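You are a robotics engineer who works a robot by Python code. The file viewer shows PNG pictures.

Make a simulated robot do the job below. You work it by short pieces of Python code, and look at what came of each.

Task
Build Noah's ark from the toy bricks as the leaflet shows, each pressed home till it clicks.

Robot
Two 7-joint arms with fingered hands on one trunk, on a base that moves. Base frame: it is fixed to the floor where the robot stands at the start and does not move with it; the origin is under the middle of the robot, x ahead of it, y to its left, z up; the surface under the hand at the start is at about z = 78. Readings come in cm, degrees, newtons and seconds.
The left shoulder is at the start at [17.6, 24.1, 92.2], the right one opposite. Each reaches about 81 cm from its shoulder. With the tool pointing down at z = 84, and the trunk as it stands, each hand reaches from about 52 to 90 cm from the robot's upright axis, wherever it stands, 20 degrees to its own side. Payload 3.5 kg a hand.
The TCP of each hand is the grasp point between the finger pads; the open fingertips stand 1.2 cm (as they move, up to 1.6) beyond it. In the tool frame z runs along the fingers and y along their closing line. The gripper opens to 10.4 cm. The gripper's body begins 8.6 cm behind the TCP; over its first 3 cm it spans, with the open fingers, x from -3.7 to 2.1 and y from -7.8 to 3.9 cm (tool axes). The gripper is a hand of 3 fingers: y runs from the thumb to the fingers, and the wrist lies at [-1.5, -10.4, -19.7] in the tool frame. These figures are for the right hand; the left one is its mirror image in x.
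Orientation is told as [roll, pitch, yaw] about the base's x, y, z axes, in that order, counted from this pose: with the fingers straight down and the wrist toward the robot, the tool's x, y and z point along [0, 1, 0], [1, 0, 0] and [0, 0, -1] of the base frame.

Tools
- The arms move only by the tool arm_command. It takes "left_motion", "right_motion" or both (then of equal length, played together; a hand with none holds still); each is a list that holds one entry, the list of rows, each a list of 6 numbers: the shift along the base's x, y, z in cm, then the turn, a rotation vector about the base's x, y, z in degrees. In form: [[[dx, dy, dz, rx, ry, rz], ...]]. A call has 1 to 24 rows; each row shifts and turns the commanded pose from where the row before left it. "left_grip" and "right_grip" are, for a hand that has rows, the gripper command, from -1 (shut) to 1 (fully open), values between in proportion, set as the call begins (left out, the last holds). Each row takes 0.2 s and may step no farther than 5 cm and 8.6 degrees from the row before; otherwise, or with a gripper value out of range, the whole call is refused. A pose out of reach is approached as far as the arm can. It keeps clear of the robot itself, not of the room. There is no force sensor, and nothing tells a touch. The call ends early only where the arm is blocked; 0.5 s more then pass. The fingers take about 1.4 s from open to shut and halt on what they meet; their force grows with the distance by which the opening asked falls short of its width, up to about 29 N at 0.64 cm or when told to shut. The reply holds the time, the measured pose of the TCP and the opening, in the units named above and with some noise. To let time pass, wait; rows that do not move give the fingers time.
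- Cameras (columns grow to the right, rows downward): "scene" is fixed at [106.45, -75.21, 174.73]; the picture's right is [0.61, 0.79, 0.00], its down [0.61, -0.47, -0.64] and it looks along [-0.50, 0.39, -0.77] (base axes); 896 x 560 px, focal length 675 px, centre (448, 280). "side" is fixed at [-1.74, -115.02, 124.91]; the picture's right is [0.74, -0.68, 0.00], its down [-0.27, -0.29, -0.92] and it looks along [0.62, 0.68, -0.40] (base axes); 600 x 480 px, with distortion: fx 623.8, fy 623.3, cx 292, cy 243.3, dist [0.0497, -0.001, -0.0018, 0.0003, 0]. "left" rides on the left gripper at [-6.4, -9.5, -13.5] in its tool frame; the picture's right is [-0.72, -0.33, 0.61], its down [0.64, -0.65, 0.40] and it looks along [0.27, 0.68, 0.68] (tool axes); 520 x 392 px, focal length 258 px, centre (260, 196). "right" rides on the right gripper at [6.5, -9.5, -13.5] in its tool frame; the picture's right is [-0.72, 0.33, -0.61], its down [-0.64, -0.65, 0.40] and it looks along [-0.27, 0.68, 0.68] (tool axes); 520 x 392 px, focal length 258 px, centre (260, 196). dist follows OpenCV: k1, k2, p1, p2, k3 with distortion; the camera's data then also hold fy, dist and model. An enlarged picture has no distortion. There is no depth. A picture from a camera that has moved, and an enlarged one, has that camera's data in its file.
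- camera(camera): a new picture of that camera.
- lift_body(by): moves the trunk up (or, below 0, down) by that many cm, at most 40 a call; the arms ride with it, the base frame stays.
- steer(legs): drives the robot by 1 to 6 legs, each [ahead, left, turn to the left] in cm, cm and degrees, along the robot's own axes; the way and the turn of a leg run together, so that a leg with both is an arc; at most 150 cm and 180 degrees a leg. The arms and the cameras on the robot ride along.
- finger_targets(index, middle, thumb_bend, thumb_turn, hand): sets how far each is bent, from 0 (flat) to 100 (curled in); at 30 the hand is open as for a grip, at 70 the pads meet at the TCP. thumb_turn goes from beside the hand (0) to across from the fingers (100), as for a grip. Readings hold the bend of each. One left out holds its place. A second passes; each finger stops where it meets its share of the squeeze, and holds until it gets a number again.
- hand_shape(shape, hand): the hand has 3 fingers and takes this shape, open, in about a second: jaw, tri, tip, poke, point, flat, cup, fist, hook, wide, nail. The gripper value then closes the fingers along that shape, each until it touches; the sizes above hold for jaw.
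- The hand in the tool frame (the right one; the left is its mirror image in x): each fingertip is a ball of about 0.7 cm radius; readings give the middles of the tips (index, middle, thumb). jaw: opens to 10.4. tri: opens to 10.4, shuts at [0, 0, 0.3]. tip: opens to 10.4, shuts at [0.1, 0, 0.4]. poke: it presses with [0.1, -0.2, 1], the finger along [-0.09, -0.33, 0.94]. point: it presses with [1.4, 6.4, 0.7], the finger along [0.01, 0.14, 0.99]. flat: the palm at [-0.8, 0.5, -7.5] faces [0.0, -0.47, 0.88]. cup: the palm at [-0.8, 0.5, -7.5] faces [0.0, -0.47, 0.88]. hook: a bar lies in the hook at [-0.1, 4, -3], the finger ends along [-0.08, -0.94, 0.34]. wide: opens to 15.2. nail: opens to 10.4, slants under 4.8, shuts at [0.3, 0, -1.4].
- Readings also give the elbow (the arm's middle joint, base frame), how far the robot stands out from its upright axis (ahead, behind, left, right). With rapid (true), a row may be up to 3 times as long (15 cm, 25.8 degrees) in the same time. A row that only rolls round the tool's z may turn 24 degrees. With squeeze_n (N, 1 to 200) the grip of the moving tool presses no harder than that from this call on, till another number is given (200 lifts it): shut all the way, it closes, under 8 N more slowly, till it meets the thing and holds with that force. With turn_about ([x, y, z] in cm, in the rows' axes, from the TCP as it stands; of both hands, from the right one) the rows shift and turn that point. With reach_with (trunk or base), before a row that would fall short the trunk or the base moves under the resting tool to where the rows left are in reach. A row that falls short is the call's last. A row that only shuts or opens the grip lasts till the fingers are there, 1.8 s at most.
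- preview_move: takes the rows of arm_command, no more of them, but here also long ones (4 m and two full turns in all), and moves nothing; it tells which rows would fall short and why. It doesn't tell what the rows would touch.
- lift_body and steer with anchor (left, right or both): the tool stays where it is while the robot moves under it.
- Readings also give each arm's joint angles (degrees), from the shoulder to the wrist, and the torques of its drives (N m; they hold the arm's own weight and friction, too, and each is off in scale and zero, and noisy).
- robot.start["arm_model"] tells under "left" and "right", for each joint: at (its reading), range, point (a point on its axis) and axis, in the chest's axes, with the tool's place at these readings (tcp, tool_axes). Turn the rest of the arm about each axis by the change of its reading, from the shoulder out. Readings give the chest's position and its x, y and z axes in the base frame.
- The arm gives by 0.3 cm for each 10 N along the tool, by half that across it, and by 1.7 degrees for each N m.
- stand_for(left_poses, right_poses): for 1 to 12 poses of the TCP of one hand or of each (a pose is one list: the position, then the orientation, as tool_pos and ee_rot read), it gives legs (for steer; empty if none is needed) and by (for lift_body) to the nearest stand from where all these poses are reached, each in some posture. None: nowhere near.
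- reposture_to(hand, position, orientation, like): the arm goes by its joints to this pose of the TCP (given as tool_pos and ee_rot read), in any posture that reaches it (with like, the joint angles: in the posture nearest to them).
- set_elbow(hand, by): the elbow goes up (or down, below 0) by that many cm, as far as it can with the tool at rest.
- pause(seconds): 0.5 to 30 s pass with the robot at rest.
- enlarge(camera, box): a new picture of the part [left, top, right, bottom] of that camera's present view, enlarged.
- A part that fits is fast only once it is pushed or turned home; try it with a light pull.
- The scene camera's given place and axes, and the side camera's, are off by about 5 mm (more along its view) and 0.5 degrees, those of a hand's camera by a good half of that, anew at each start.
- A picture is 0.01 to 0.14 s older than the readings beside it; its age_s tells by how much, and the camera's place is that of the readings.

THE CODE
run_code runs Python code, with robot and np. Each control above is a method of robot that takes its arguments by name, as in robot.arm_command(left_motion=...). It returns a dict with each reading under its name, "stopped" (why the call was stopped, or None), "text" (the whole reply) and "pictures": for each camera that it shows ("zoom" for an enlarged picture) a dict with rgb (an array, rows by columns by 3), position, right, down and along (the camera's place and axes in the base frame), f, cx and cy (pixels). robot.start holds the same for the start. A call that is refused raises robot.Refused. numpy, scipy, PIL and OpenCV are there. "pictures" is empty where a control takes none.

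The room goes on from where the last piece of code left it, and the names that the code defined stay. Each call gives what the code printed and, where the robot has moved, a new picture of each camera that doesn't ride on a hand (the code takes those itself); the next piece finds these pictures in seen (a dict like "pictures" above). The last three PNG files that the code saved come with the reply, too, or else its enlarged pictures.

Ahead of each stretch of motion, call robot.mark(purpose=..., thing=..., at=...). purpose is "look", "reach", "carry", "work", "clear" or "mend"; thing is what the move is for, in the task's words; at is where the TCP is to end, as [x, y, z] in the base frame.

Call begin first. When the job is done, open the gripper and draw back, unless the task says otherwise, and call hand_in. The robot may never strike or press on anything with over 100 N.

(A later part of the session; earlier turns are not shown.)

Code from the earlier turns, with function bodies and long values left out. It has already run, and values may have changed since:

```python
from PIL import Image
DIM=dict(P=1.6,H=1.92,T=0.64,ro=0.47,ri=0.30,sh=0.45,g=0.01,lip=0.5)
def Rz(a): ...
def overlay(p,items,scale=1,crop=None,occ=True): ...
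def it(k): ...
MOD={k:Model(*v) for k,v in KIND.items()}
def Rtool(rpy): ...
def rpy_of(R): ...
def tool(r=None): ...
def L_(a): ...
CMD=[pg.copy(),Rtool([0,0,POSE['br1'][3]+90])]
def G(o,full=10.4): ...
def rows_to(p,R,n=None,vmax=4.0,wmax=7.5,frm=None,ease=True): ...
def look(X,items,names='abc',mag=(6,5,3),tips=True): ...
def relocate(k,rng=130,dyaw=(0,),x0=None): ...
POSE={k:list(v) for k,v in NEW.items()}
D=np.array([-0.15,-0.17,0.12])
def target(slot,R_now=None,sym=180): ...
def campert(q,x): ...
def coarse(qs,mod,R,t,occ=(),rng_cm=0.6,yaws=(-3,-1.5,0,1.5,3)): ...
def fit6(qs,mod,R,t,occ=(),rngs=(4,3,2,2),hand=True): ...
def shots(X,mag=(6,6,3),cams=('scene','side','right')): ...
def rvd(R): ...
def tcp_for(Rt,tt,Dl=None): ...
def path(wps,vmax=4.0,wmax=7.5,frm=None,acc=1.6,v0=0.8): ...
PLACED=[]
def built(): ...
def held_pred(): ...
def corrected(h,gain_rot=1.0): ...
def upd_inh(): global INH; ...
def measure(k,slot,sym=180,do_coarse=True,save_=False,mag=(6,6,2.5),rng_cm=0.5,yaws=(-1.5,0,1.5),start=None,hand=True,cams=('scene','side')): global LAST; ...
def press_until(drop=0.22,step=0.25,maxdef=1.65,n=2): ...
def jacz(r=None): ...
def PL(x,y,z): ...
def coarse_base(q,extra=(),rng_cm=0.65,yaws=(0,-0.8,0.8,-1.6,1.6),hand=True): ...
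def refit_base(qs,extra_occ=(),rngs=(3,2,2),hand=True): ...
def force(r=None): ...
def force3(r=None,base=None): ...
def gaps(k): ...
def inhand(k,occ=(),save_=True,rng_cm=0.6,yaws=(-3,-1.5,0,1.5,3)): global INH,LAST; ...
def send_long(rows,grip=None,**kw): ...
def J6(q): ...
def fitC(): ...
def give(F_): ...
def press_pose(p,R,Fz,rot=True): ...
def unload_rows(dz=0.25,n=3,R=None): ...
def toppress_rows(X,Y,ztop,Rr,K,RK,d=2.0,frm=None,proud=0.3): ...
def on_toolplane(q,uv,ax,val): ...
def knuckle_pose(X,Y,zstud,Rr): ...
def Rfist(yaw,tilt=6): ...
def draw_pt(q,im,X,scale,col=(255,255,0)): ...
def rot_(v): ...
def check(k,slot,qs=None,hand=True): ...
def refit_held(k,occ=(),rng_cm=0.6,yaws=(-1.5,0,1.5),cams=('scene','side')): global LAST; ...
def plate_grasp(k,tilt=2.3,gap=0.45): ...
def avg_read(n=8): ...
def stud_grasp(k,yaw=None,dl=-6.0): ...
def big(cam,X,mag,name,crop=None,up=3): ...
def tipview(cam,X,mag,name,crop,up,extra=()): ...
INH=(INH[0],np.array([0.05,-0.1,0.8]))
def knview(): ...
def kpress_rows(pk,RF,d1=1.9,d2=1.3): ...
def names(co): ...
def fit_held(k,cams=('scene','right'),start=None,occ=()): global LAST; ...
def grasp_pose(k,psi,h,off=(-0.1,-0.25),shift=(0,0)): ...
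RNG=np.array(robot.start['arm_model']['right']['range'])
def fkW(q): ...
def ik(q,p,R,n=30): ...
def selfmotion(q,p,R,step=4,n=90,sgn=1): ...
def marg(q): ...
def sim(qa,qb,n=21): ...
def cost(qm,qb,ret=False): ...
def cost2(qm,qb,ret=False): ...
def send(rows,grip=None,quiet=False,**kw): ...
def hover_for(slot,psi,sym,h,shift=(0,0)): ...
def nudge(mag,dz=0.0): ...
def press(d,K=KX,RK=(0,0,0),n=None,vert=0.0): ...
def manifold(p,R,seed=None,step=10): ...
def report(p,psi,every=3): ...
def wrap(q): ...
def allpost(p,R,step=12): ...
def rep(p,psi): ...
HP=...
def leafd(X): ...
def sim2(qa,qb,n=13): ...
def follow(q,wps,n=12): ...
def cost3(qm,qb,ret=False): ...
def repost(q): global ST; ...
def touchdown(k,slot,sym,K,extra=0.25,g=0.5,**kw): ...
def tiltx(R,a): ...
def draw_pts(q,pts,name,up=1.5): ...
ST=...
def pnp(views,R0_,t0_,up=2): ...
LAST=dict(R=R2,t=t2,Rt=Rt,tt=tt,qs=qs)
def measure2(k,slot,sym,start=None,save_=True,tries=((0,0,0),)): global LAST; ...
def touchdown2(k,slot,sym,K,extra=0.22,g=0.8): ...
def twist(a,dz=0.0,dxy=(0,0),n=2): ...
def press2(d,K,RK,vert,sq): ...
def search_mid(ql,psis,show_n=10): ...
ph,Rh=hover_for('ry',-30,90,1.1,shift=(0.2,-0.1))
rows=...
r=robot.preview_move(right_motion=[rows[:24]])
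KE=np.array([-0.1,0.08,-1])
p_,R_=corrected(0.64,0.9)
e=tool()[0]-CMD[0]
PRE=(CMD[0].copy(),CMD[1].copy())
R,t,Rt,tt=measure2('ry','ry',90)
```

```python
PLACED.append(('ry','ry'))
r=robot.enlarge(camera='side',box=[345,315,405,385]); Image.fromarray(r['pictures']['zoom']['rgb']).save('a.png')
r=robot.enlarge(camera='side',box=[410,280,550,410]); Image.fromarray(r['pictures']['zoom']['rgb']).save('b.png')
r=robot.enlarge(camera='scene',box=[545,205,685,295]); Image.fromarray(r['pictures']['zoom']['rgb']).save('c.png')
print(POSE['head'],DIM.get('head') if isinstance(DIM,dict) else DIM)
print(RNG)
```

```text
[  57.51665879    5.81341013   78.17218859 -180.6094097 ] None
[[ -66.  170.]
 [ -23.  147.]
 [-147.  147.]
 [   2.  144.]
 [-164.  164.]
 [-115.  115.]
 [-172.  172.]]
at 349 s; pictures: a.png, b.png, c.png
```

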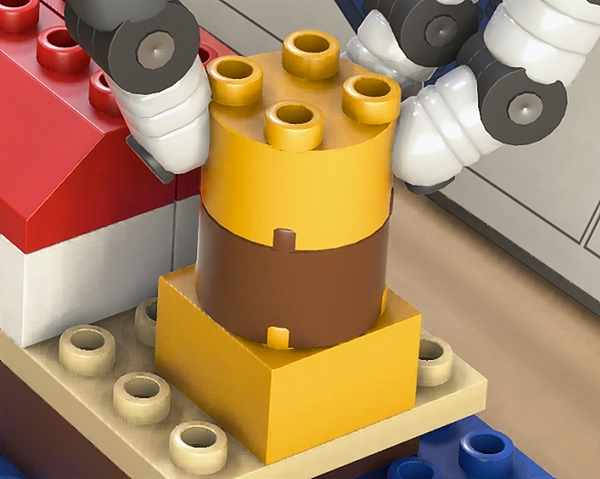

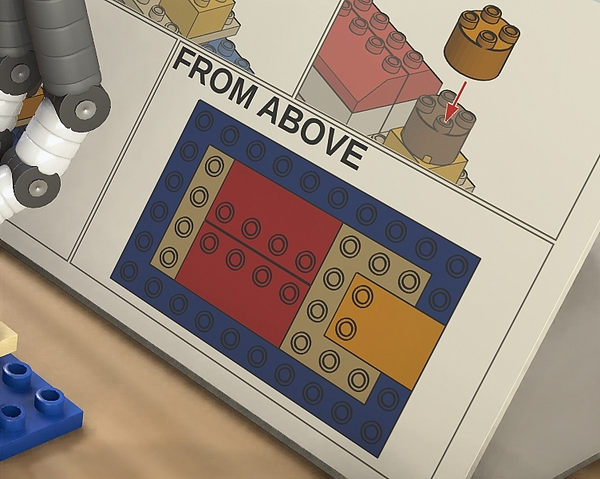

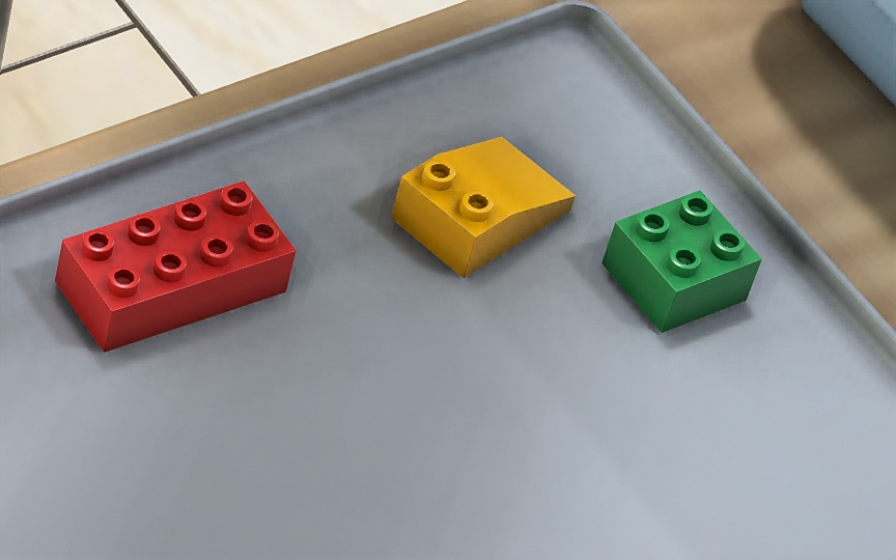

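```python
x=relocate('head'); print(x[:-1] if isinstance(x,tuple) else x)
print(MOD['head'].__dict__.keys())
Rt,tt=target('head'); print(np.round(Rt,2),tt)
Rh=it('head')[1]; print(np.round(Rh,2)); print('turn',rvd(Rt@Rh.T))
rep(np.array([57.5,4.8,79.8]),179.4); rep(np.array([57.5,4.8,86]),179.4); rep(np.array([46,-76.8,88.4]),-11.7); rep(np.array([57,-35,92]),60)
print(ST['text'])
```

```text
(array([  57.51310669,    5.80977336,   78.17218859, -180.54877828]), 0.43024060598325087, np.float64(4.548485862601036))
dict_keys(['kind', 'nx', 'ny', 'D', 'h', 'a', 'b', 'studs', 'eq', 'V', 'pts', 'tan', 'typ'])
[[ 0.98  0.2   0.  ]
 [-0.2   0.98  0.  ]
 [ 0.    0.    1.  ]] [ 45.679621   -77.63795848  86.73961467]
[[-1.   -0.01  0.  ]
 [ 0.01 -1.    0.  ]
 [ 0.    0.    1.  ]]
turn [  0.           0.         168.96944118]
[57.5  4.8 79.8] 179.4
    ('dn', 'w+') 23 elbow z 97 116 best [ 92.  -1. -97.  67. -63.  93.  68.] [ 56. -18. 105.] 22
    ('dn', 'w-') 21 elbow z 97 115 best [  94.   -1. -101.   67.  121.  -91. -114.] [ 56. -18. 106.] 22
[57.5  4.8 86. ] 179.4
    ('dn', 'w+') 22 elbow z 103 121 best [ 105.   -1. -105.   71.  -48.   90.   67.] [ 56. -19. 112.] 22
    ('dn', 'w-') 18 elbow z 103 119 best [ 105.   -1. -105.   71.  132.  -90. -113.] [ 56. -19. 112.] 22
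[ 46.  -76.8  88.4] -11.7
    ('dn', 'w-') 61 elbow z 100 119 best [-21.  71.  65.  49.  85. -76. -48.] [ 23. -51. 104.] 39
    ('dn', 'w+') 54 elbow z 100 119 best [-21.  71.  65.  49. -95.  76. 132.] [ 23. -51. 104.] 39
    ('up', 'w-') 49 elbow z 103 119 best [ 112.  104. -102.   49.  117.  -61.  -51.] [ 22. -52. 110.] 43
    ('up', 'w+') 57 elbow z 103 119 best [ 85. 103. -90.  49. -45.  56. 124.] [ 22. -52. 112.] 44
[ 57 -35  92] 60
    ('dn', 'w-') 30 elbow z 94 134 best [  5.  70.  24. 117. 102. -84. -38.] [ 28. -51. 101.] 27
    ('dn', 'w+') 30 elbow z 94 134 best [  5.  70.  24. 117. -78.  84. 142.] [ 28. -51. 101.] 27
    ('up', 'w-') 26 elbow z 107 133 best [ 27. 107. -26. 117. 133. -48. -57.] [ 27. -51. 119.] 27
    ('up', 'w+') 35 elbow z 107 133 best [ 16. 116. -23. 117. -34.  42. 112.] [ 28. -49. 123.] 27
clock: 349.3
left_tool_pos: [56.61, 4.68, 146.24]
left_ee_rot: [-0.1, -14.3, 0.2]
left_opening: 10.4
left_shape: jaw
left_bend: [30.0, 30.0, 30.0, 97.0]
left_fingertips: [[-0.56, 5.79, 0.3], [1.17, 5.96, 0.39], [0.03, -5.9, 0.25]]
left_joint angles: [169.7, -10.7, -60.1, 23.6, 71.4, -115.0, 34.4]
left_joint torques: [5.24, 3.54, 0.32, -0.26, -0.57, 0.7, 0.0]
left_elbow: [35.95, 18.54, 138.2]
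right_tool_pos: [46.3, -76.32, 86.64]
right_ee_rot: [0.7, -0.7, -29.8]
right_opening: 2.0
right_shape: jaw
right_bend: [64.0, 63.0, 59.0, 100.0]
right_fingertips: [[0.48, 1.42, 0.42], [-1.21, 1.72, 0.31], [0.11, -2.16, 0.33]]
right_joint angles: [85.9, 109.1, -93.8, 64.8, 120.1, -39.8, -25.5]
right_joint torques: [-4.48, 2.98, -1.94, 0.32, -0.85, -1.43, -0.04]
right_elbow: [19.26, -51.48, 112.33]
right joints allow a turn about the tool's z of: [10.0, -30.0]
trunk travel left (down, up): [-20.6, 54.8]
robot x, y, heading: [16.6, 1.84, -0.3]
stands out: [47.2, 24.0, 30.4, 83.4]
chest position: [24.17, 2.26, 111.27]
chest axes: [[0.9767, 0.0027, -0.2144], [-0.0032, 1.0, -0.0017], [0.2144, 0.0024, 0.9767]]
at 349 s; pictures: 978_zoom.png
```

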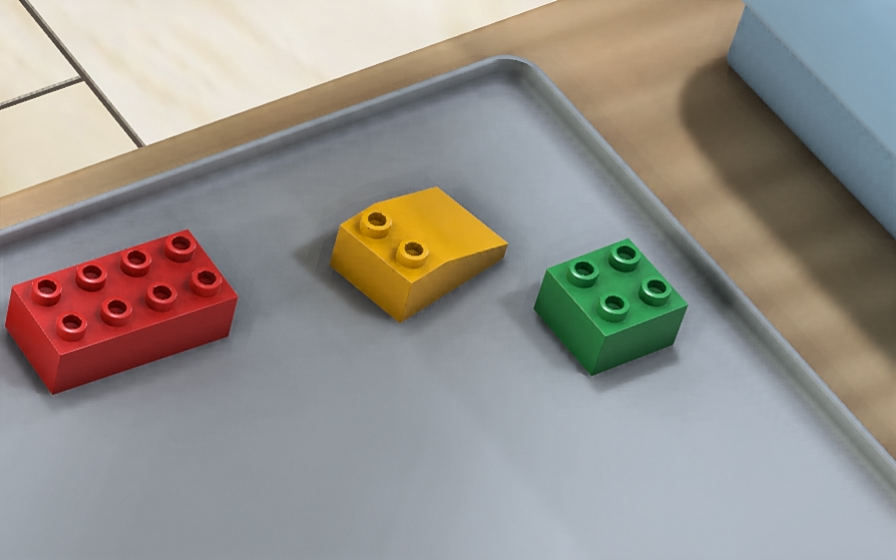

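```python
POSE['head']=x[0]
q0=np.array(ST['right_joint angles'])
pg,Rg=grasp_pose('head',179.45,1.55,shift=(0,0)); print(pg)
m=MOD['head']; print(m.nx,m.ny,m.D,m.h,m.a,m.b,np.round(m.V,2).tolist(),m.studs)
W=[(np.array([46.3,-76.4,91]),Rtool([0,0,-30])),(np.array([53,-50,92]),Rtool([0,0,20])),(np.array([59,-28,90]),Rtool([0,0,80])),(np.array([59,-10,88]),Rtool([0,0,130])),(np.array([57.5,4.8,85]),Rtool([0,0,179.4]))]
Q=follow(q0,W,n=4)
for q in Q: 
    p_,R_,e=fkW(q); H=HP@R_.T+p_; d=leafd(np.vstack([H,(H[-1]+e)/2])); d[-2:]-=4
    print(np.round(q),np.round(p_),np.round(e),round(marg(q)),round(d.min(),1))
rows=path(W,frm=(tool()[0],tool()[1])); print(len(rows))
```

```text
[57.11215829  5.54217776 79.84218859]
2 3 {'P': 1.6, 'H': 1.92, 'T': 0.64, 'ro': 0.462, 'ri': 0.29, 'sh': 0.44, 'g': 0.015, 'lip': 0.64} 1.92 1.5850000000000002 2.3850000000000002 [[-1.59, 2.39, 0.0], [-1.59, 2.39, 1.92], [-1.59, 0.8, 1.92], [-1.59, -2.39, 0.64], [-1.59, -2.39, 0.0], [1.59, 2.39, 0.0], [1.59, 2.39, 1.92], [1.59, 0.8, 1.92], [1.59, -2.39, 0.64], [1.59, -2.39, 0.0]] [[-0.8  1.6]
 [ 0.8  1.6]]
[ 85. 110. -91.  65. 118. -41. -24.] [ 46. -76.  88.] [ 19. -51. 113.] 37 8.2
[ 84. 110. -88.  66. 117. -43. -23.] [ 46. -76.  89.] [ 19. -51. 113.] 37 8.7
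[ 83. 110. -86.  66. 115. -45. -21.] [ 46. -76.  90.] [ 19. -51. 114.] 37 9.2
[ 82. 111. -83.  66. 114. -47. -20.] [ 46. -76.  91.] [ 19. -51. 114.] 36 9.8
[ 83. 116. -83.  82. 114. -46. -23.] [ 48. -70.  91.] [ 16. -50. 115.] 31 9.1
[ 84. 118. -82.  94. 114. -47. -27.] [ 50. -63.  91.] [ 15. -50. 115.] 29 8.6
[ 85. 118. -81. 103. 114. -49. -30.] [ 51. -57.  92.] [ 15. -50. 115.] 29 8.3
[ 85. 116. -79. 111. 114. -50. -32.] [ 53. -50.  92.] [ 16. -50. 115.] 31 8.5
[ 86. 110. -78. 114. 116. -54. -39.] [ 54. -44.  92.] [ 19. -51. 114.] 30 12.1
[ 87. 103. -77. 116. 117. -57. -44.] [ 56. -39.  91.] [ 23. -52. 113.] 28 14.6
[ 87.  93. -77. 116. 117. -61. -49.] [ 57. -33.  91.] [ 28. -52. 111.] 28 15.8
[ 88.  81. -76. 114. 117. -66. -54.] [ 59. -28.  90.] [ 34. -51. 110.] 30 17.6
[ 88.  72. -76. 113. 117. -70. -57.] [ 59. -24.  90.] [ 38. -50. 109.] 31 19.5
[ 88.  63. -77. 111. 116. -74. -61.] [ 59. -19.  89.] [ 42. -47. 108.] 33 21.2
[ 89.  52. -78. 107. 116. -78. -66.] [ 59. -14.  89.] [ 47. -44. 107.] 37 21.9
[ 90.  41. -79. 102. 116. -82. -72.] [ 59. -10.  88.] [ 50. -40. 106.] 33 24.4
[ 90.  32. -81.  96. 116. -86. -79.] [59. -6. 87.] [ 53. -35. 106.] 29 27.9
[ 90.  22. -82.  89. 116. -91. -86.] [58. -3. 87.] [ 55. -30. 105.] 24 32.4
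[ 91.  11. -84.  81. 115. -96. -95.] [58.  1. 86.] [ 56. -25. 105.] 19 37.5
[  91.    0.  -86.   71.  114. -102. -106.] [57.  5. 85.] [ 56. -19. 105.] 13 43.2
32
at 349 s; pictures: none, as the robot has not moved
```

```python
pg,Rg=grasp_pose('head',179.45,1.55,shift=(0,0.7)); print(pg,D)
W=[(np.array([46.3,-76.4,91]),Rtool([0,0,-30])),(np.array([53,-50,92]),Rtool([0,0,20])),(np.array([59,-28,90]),Rtool([0,0,80])),(np.array([59,-10,88]),Rtool([0,0,130])),(pg+[0,0,5],Rg),(pg,Rg)]
rows=path(W,frm=(CMD[0],CMD[1]),vmax=6,wmax=12,acc=3); print(len(rows))
r=robot.preview_move(right_motion=[rows]); print(r['text'][:1500])
```

```text
[57.1054538   4.84220987 79.84218859] [-0.15 -0.17  0.12]
22
every row is in reach
right fingertips at the last pose, as now bent (base frame): [[55.7, 4.4, 79.5], [55.4, 6.1, 79.6], [59.2, 4.7, 79.6]]
at 349 s; pictures: scene, side
```

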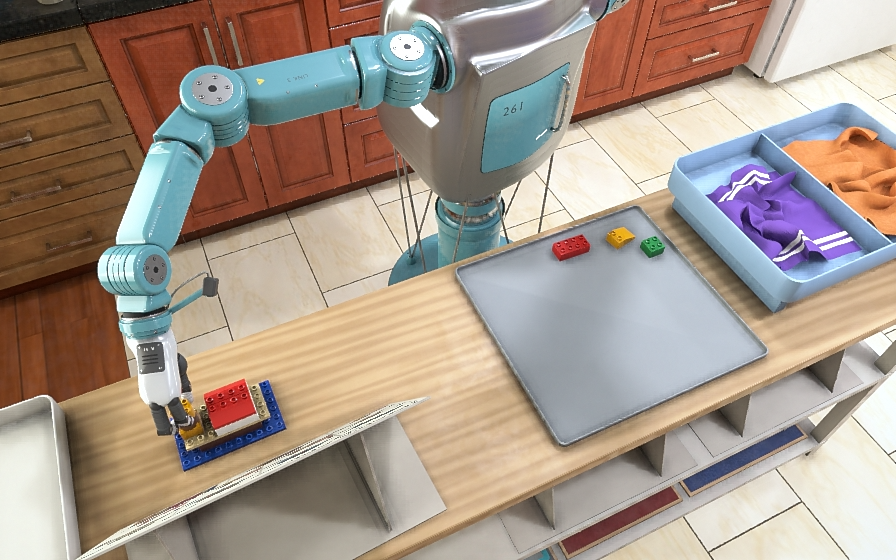

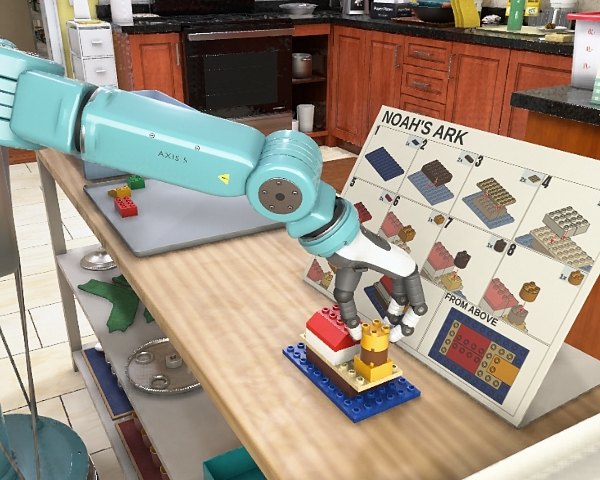

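```python
robot.mark(purpose='clear',thing='yellow round brick (giraffe neck)',at=[46.3,-76.4,91])
pm,Rm=tool(); send(rows_to(pm+[-0.15,-0.15,0.12],PRE[1],n=4,ease=False)); print('F',force3()[0])
send([[0]*6],G(4.8))
W=[(np.array([CMD[0][0],CMD[0][1],91.5]),Rtool([0,0,-30])),(np.array([53,-50,92]),Rtool([0,0,20])),(np.array([59,-28,90]),Rtool([0,0,80])),(np.array([59,-10,88]),Rtool([0,0,130])),(pg+[0,0,5.5],Rtool([0,0,175])),(pg+[0,0,2.6],Rg)]
rows=path(W,vmax=4.3,wmax=8.3); print(len(rows), np.abs(np.array(rows)).max(0))
robot.mark(purpose='reach',thing='yellow slope (giraffe head)',at=L_(pg))
n1=len(rows)-22 if len(rows)>24 else len(rows)
n1=max(n1,16)
send(rows[:n1]); qn=np.array(ST['right_joint angles'])
if not ST['stopped'] and qn[0]>20 and qn[1]<135:
    send(rows[n1:])
else: print('paused', qn)
```

```text
clock=350.6 stopped=None tool_pos=[46.27, -76.63, 86.68] ee_rot=[0.7, -0.6, -29.9] opening=1.91 fingertips=[[0.7, 1.42, 0.48], [-1.13, 1.77, 0.44], [0.11, -2.16, 0.33]] joint angles=[85.7, 109.5, -93.2, 65.1, 119.6, -40.1, -25.1] elbow=[18.94, -51.26, 112.49]
  meas-cmd [ 0.12 -0.16 -0.08] [-0.21  0.23 -0.22]
F [ 0.4 -0.9 -2. ]
clock=352.0 stopped=None tool_pos=[46.29, -76.62, 86.72] ee_rot=[0.7, -0.6, -29.8] opening=4.6 fingertips=[[0.64, 3.11, 0.38], [-1.09, 3.07, 0.34], [0.0, -3.25, 0.32]] joint angles=[85.7, 109.5, -93.1, 65.1, 119.6, -40.3, -25.1] elbow=[19.18, -51.55, 112.79]
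  meas-cmd [ 0.14 -0.15 -0.04] [-0.21  0.23 -0.12]
30 [1.04534382 4.03749557 2.32664935 0.25465361 0.54102944 8.05137738]
clock=355.7 stopped=None tool_pos=[58.68, -28.69, 90.13] ee_rot=[-0.1, 0.0, 78.0] opening=4.63 fingertips=[[0.64, 3.11, 0.38], [-1.09, 3.07, 0.34], [0.0, -3.25, 0.32]] joint angles=[84.8, 82.7, -72.7, 115.0, 116.1, -65.8, -51.9] elbow=[32.89, -51.34, 109.56]
  meas-cmd [0.05 0.02 0.08] [-0.01 -0.11 -0.1 ]
clock=358.9 stopped=None tool_pos=[57.14, 4.78, 82.43] ee_rot=[0.1, -0.2, 179.5] opening=4.63 fingertips=[[0.64, 3.11, 0.38], [-1.09, 3.07, 0.34], [0.0, -3.25, 0.32]] joint angles=[88.9, -0.3, -87.3, 69.6, 111.7, -100.0, -106.9] elbow=[55.54, -18.66, 103.52]
  meas-cmd [ 0.03 -0.06 -0.01] [-0.1   0.2   0.05]
at 359 s; pictures: scene, side
```

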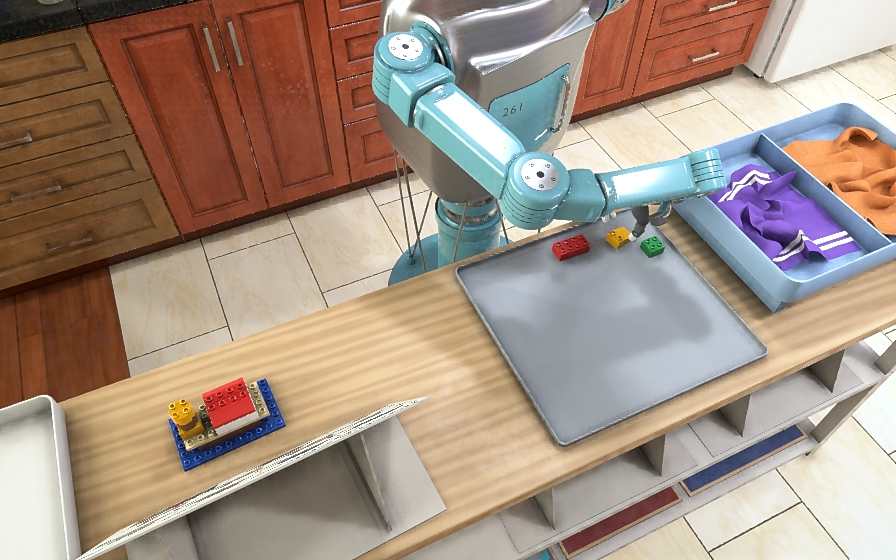

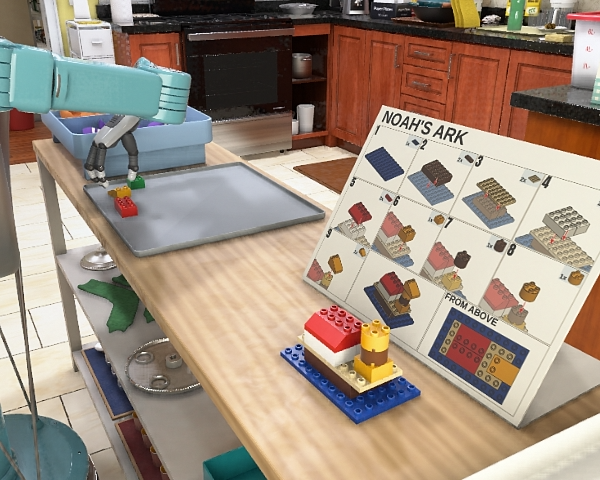

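```python
check('ry','ry',hand=False)
qs=look(np.array(POSE['head'][:3])+[0,0,2],[it('head')],mag=(6,6,2.5)); gaps('head')
```

```text
ry off seat [-0.104  0.055  0.019] turn [0.17 0.07 2.12] [('scene', 255, 0.27), ('side', 217, 0.31)]
tips in brick frame [[3.33, 1.51, 3.77], [3.29, -0.22, 3.81], [-3.03, 0.86, 3.81]]
at 359 s; pictures: a.png, b.png, c.png
```

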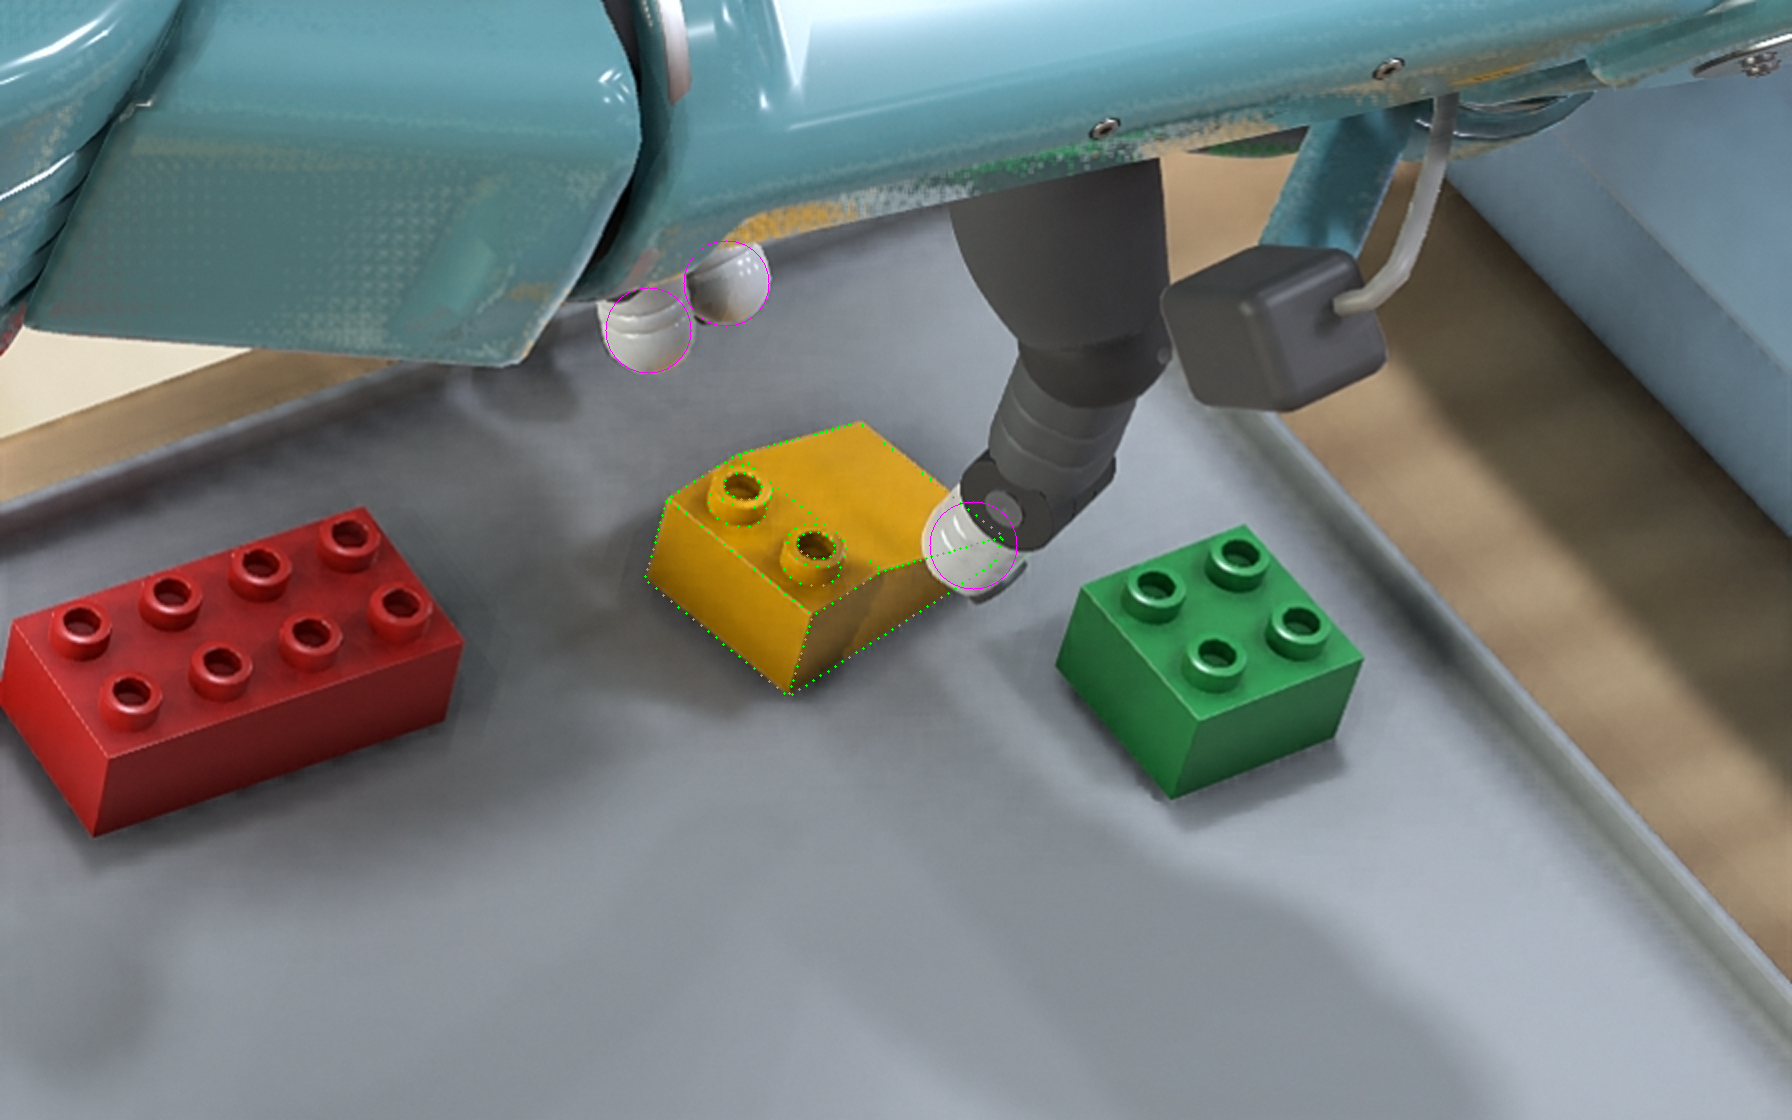

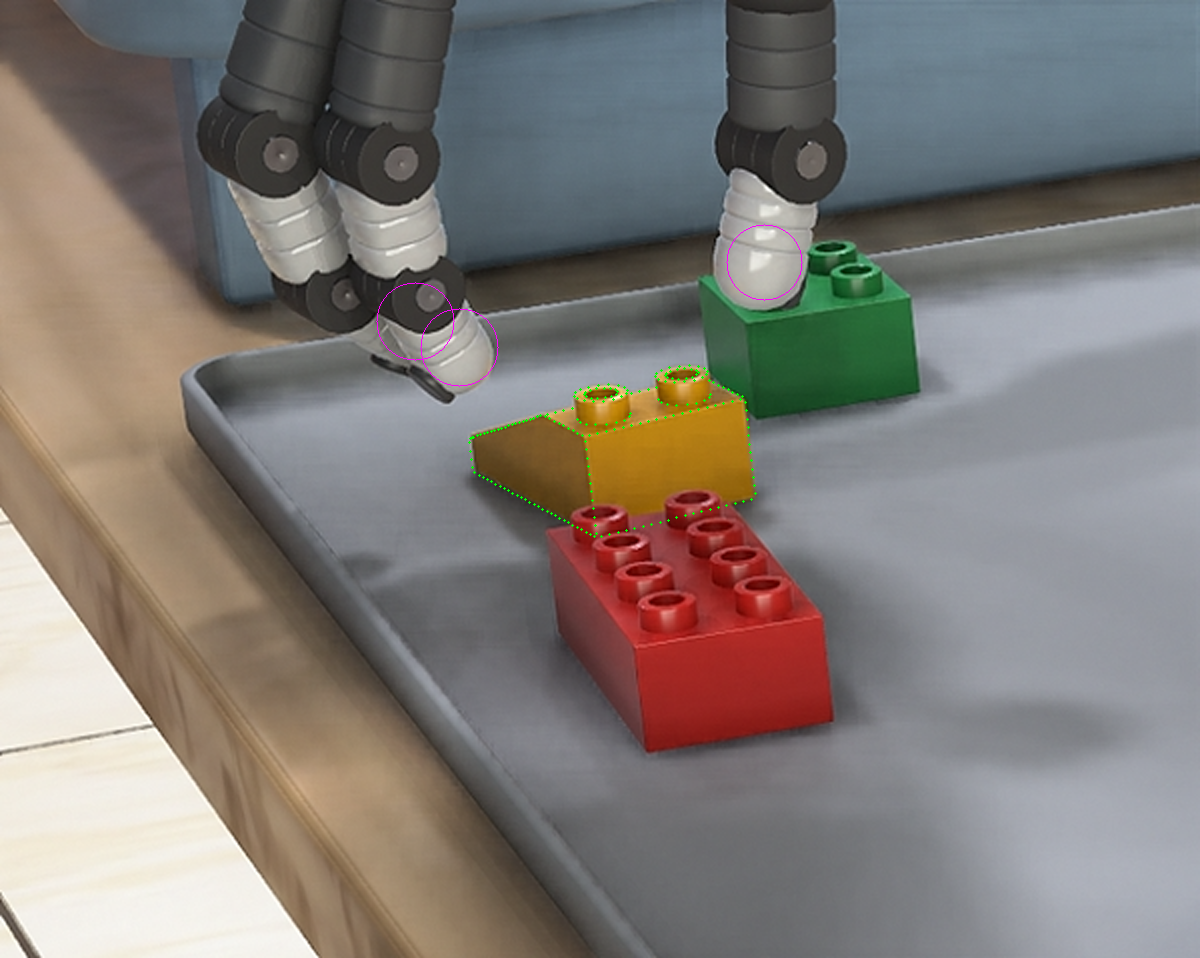

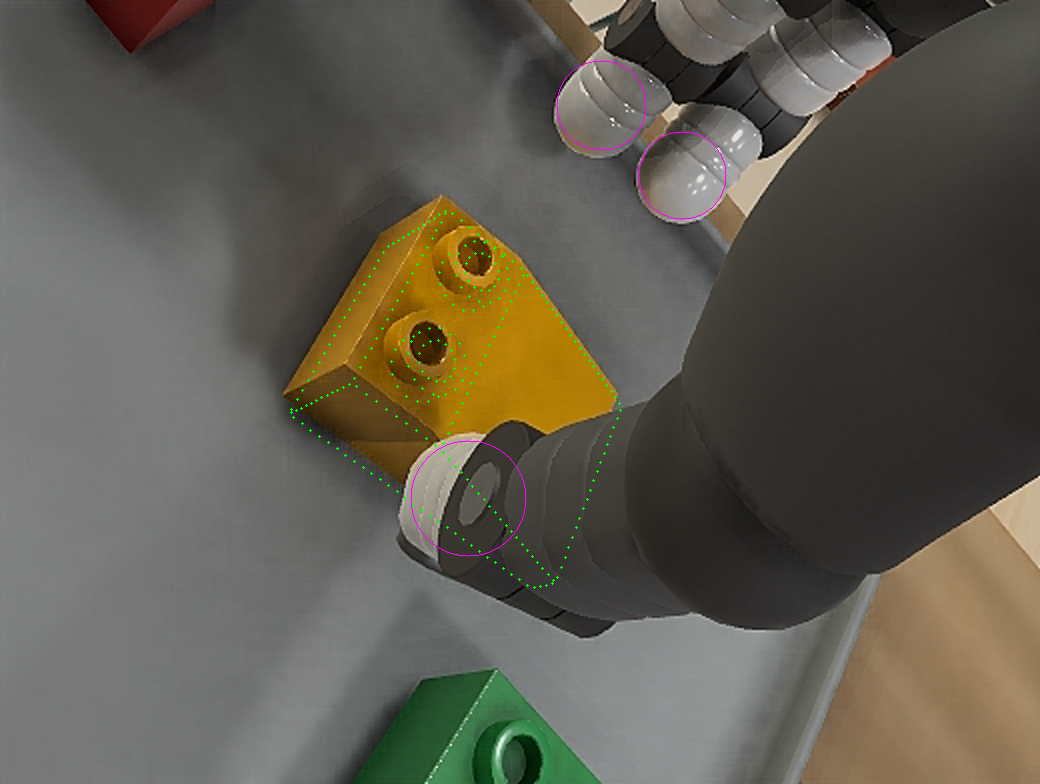

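```python
Rt,tt=target('ry'); qs=shots(np.array(POSE['base'][:3])+[0,-1.5,4.5],(5.5,4,2.5),('scene','side'))
b0=np.array(POSE['base'])
eb=refit_base(qs,[]); print(np.round(np.array(POSE['base'])-b0,3),eb)
for k in ('ye','rb','ry'): 
    try: check(k,k,qs=None,hand=False)
    except Exception as e: print(k,e)
qs=shots(target('ry')[1]+[0,0,0],(6,6,2.5),('scene','side'))
for q,n in zip(qs,'ab'): Image.fromarray(overlay(q,built(),2)).save(n+'.png')
```

```text
[-0.217 -0.037  0.     2.09 ] 0.47109725401916613
ye off seat [-0.018  0.02   0.047] turn [0.   0.04 0.04] [('scene', 119, 0.25), ('side', 132, 0.51)]
rb off seat [-0.018  0.03   0.076] turn [ 0.26 -0.06  2.57] [('scene', 63, 0.27), ('side', 93, 0.45)]
ry off seat [-0.027  0.024  0.02 ] turn [0.14 0.08 0.03] [('scene', 257, 0.25), ('side', 217, 0.27)]
at 359 s; pictures: a.png, b.png
```

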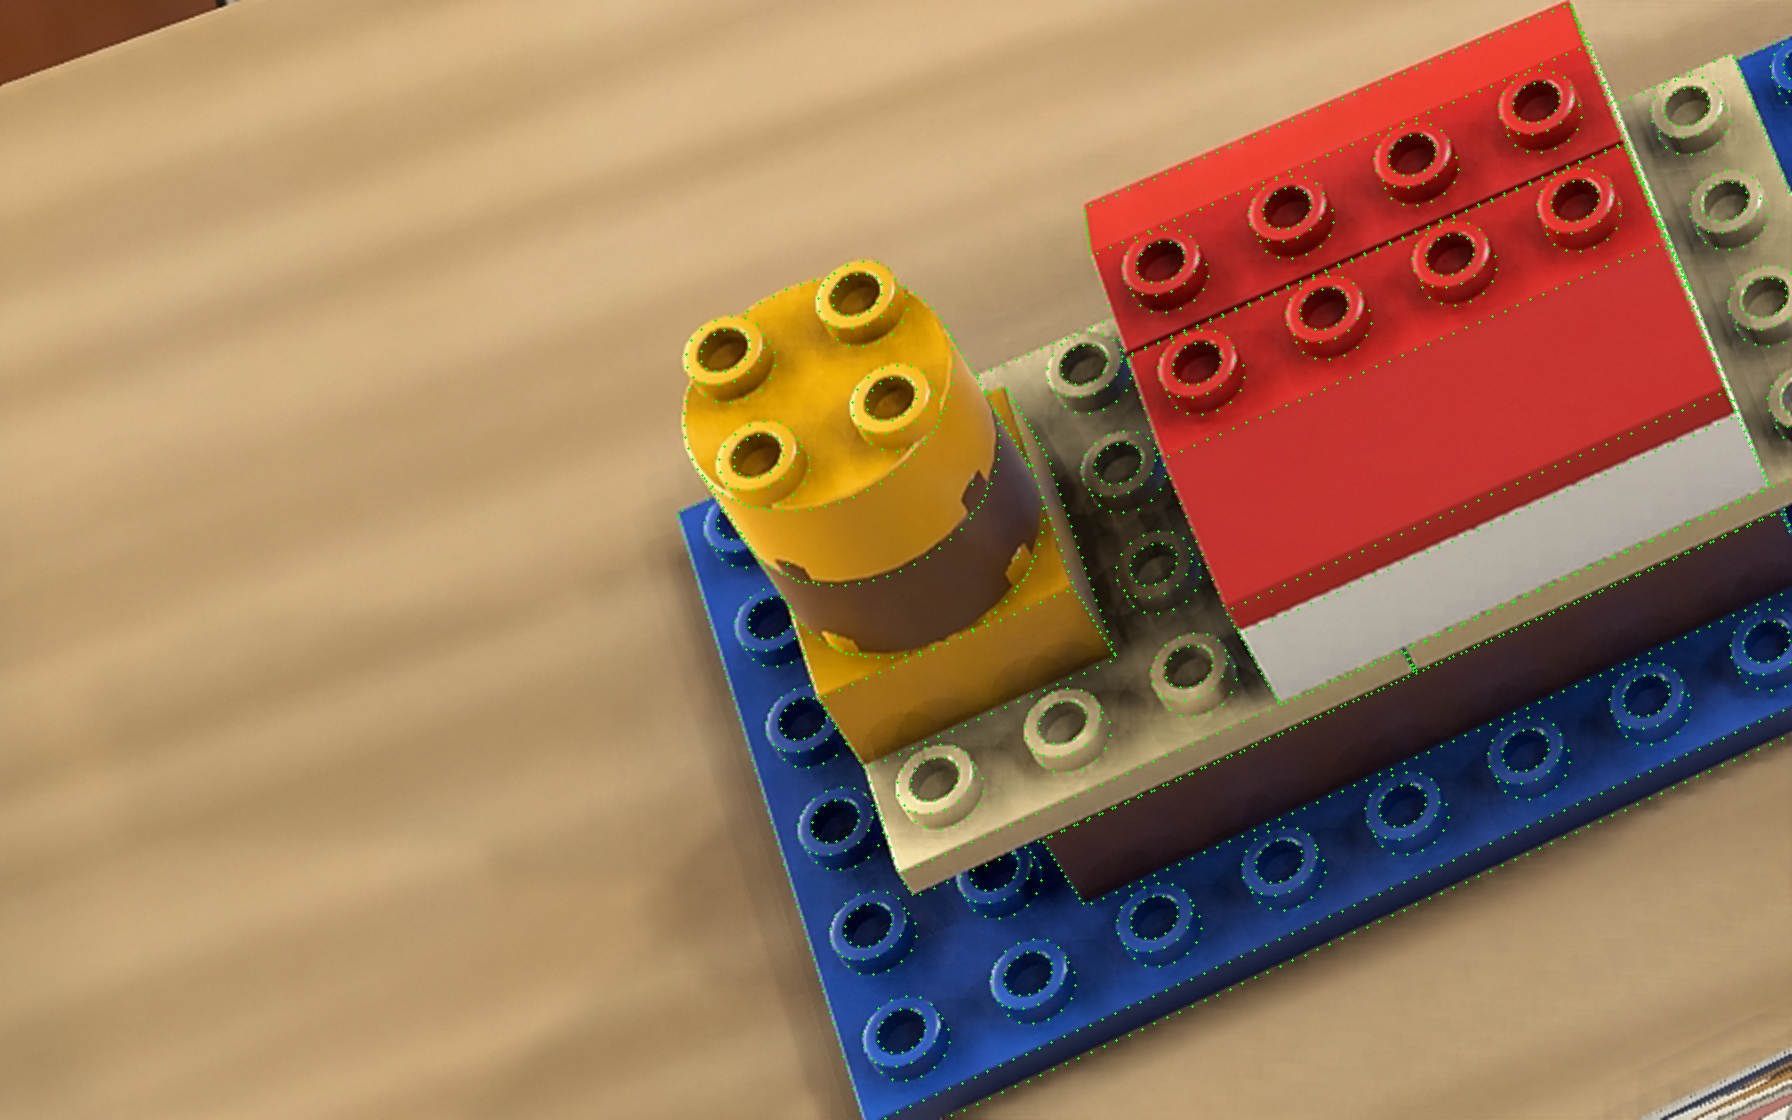

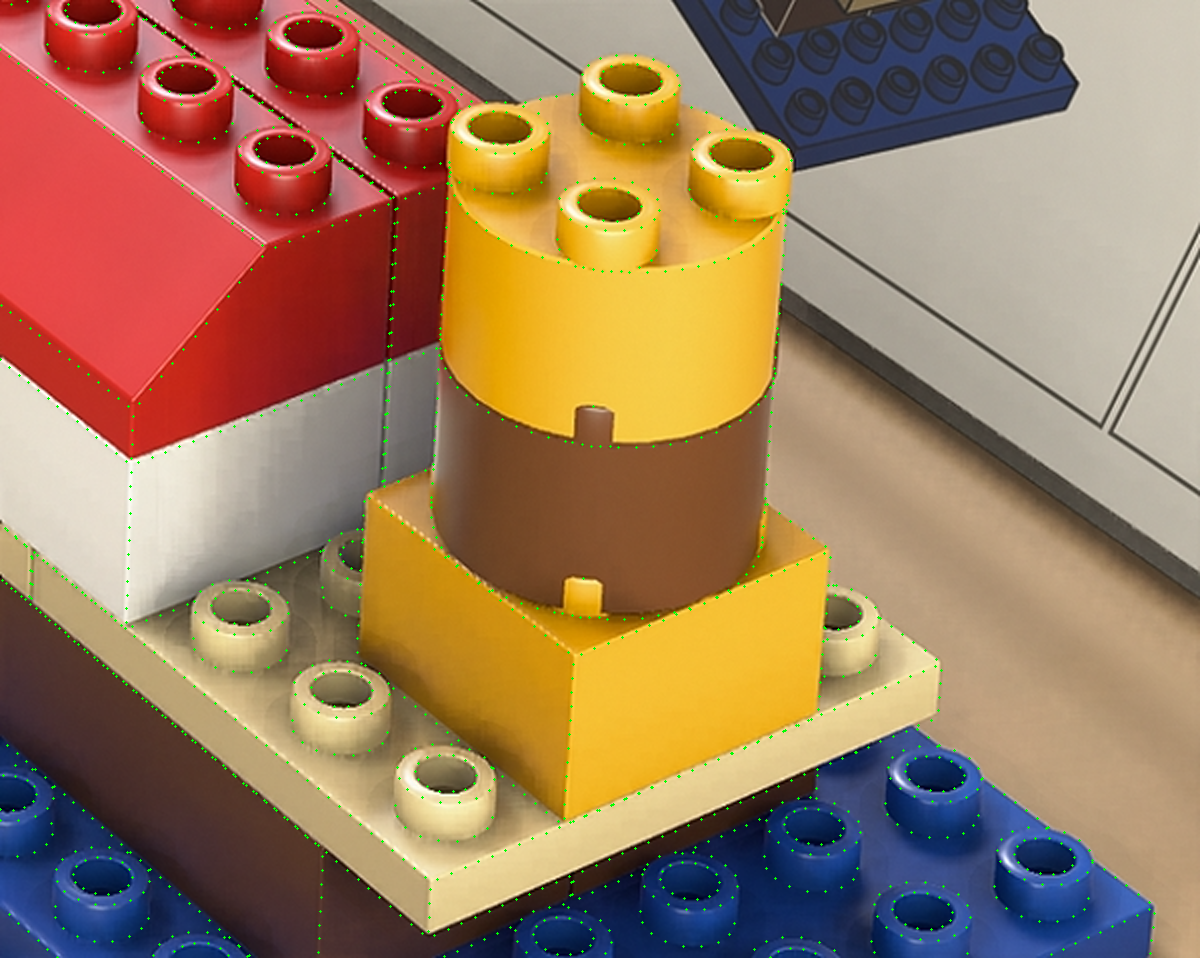

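```python
print(POSE['base'])
pg,Rg=grasp_pose('head',179.45,1.55,off=(-0.1,-0.15),shift=(0,0.7))
send(rows_to(pg,Rg,n=4)); gaps('head')
send([[0]*6],-1,squeeze_n=14); gaps('head')
inhand('head')
```

```text
[np.float64(46.59244442388388), np.float64(-72.19006894775202), np.float64(77.77961466808549), np.float64(80.44967968105787)]
clock=360.2 stopped=None tool_pos=[57.39, 4.79, 79.76] ee_rot=[0.1, -0.2, 179.4] opening=4.63 fingertips=[[0.64, 3.11, 0.38], [-1.09, 3.07, 0.34], [0.0, -3.25, 0.32]] joint angles=[86.3, -1.0, -88.5, 67.2, 109.3, -98.7, -109.3] elbow=[55.09, -18.63, 102.44]
  meas-cmd [ 0.18 -0.05 -0.08] [-0.1   0.2  -0.05]
tips in brick frame [[3.08, 1.49, 1.1], [3.04, -0.24, 1.14], [-3.28, 0.85, 1.14]]
clock=361.6 stopped=None tool_pos=[57.38, 4.76, 79.91] ee_rot=[0.1, -0.2, 179.4] opening=2.41 fingertips=[[0.61, 1.76, 0.51], [-1.07, 1.85, 0.36], [-0.13, -2.35, 0.23]] joint angles=[86.4, -0.9, -88.4, 67.3, 109.3, -98.7, -109.2] elbow=[55.09, -18.63, 102.44]
  meas-cmd [ 0.17 -0.08  0.07] [-0.1   0.2  -0.05]
tips in brick frame [[1.74, 1.49, 1.12], [1.82, -0.19, 1.26], [-2.37, 0.75, 1.38]]
moved by [0.12 0.05 0.03] [ 0.73 -0.32  1.22] [('scene', 195, 0.49), ('side', 152, 0.51)] [0.02 0.02 0.02 0.44 0.51 0.53]
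in hand [-0.93 -0.1   1.58]
at 362 s; pictures: scene, side, a.png, b.png, c.png
```

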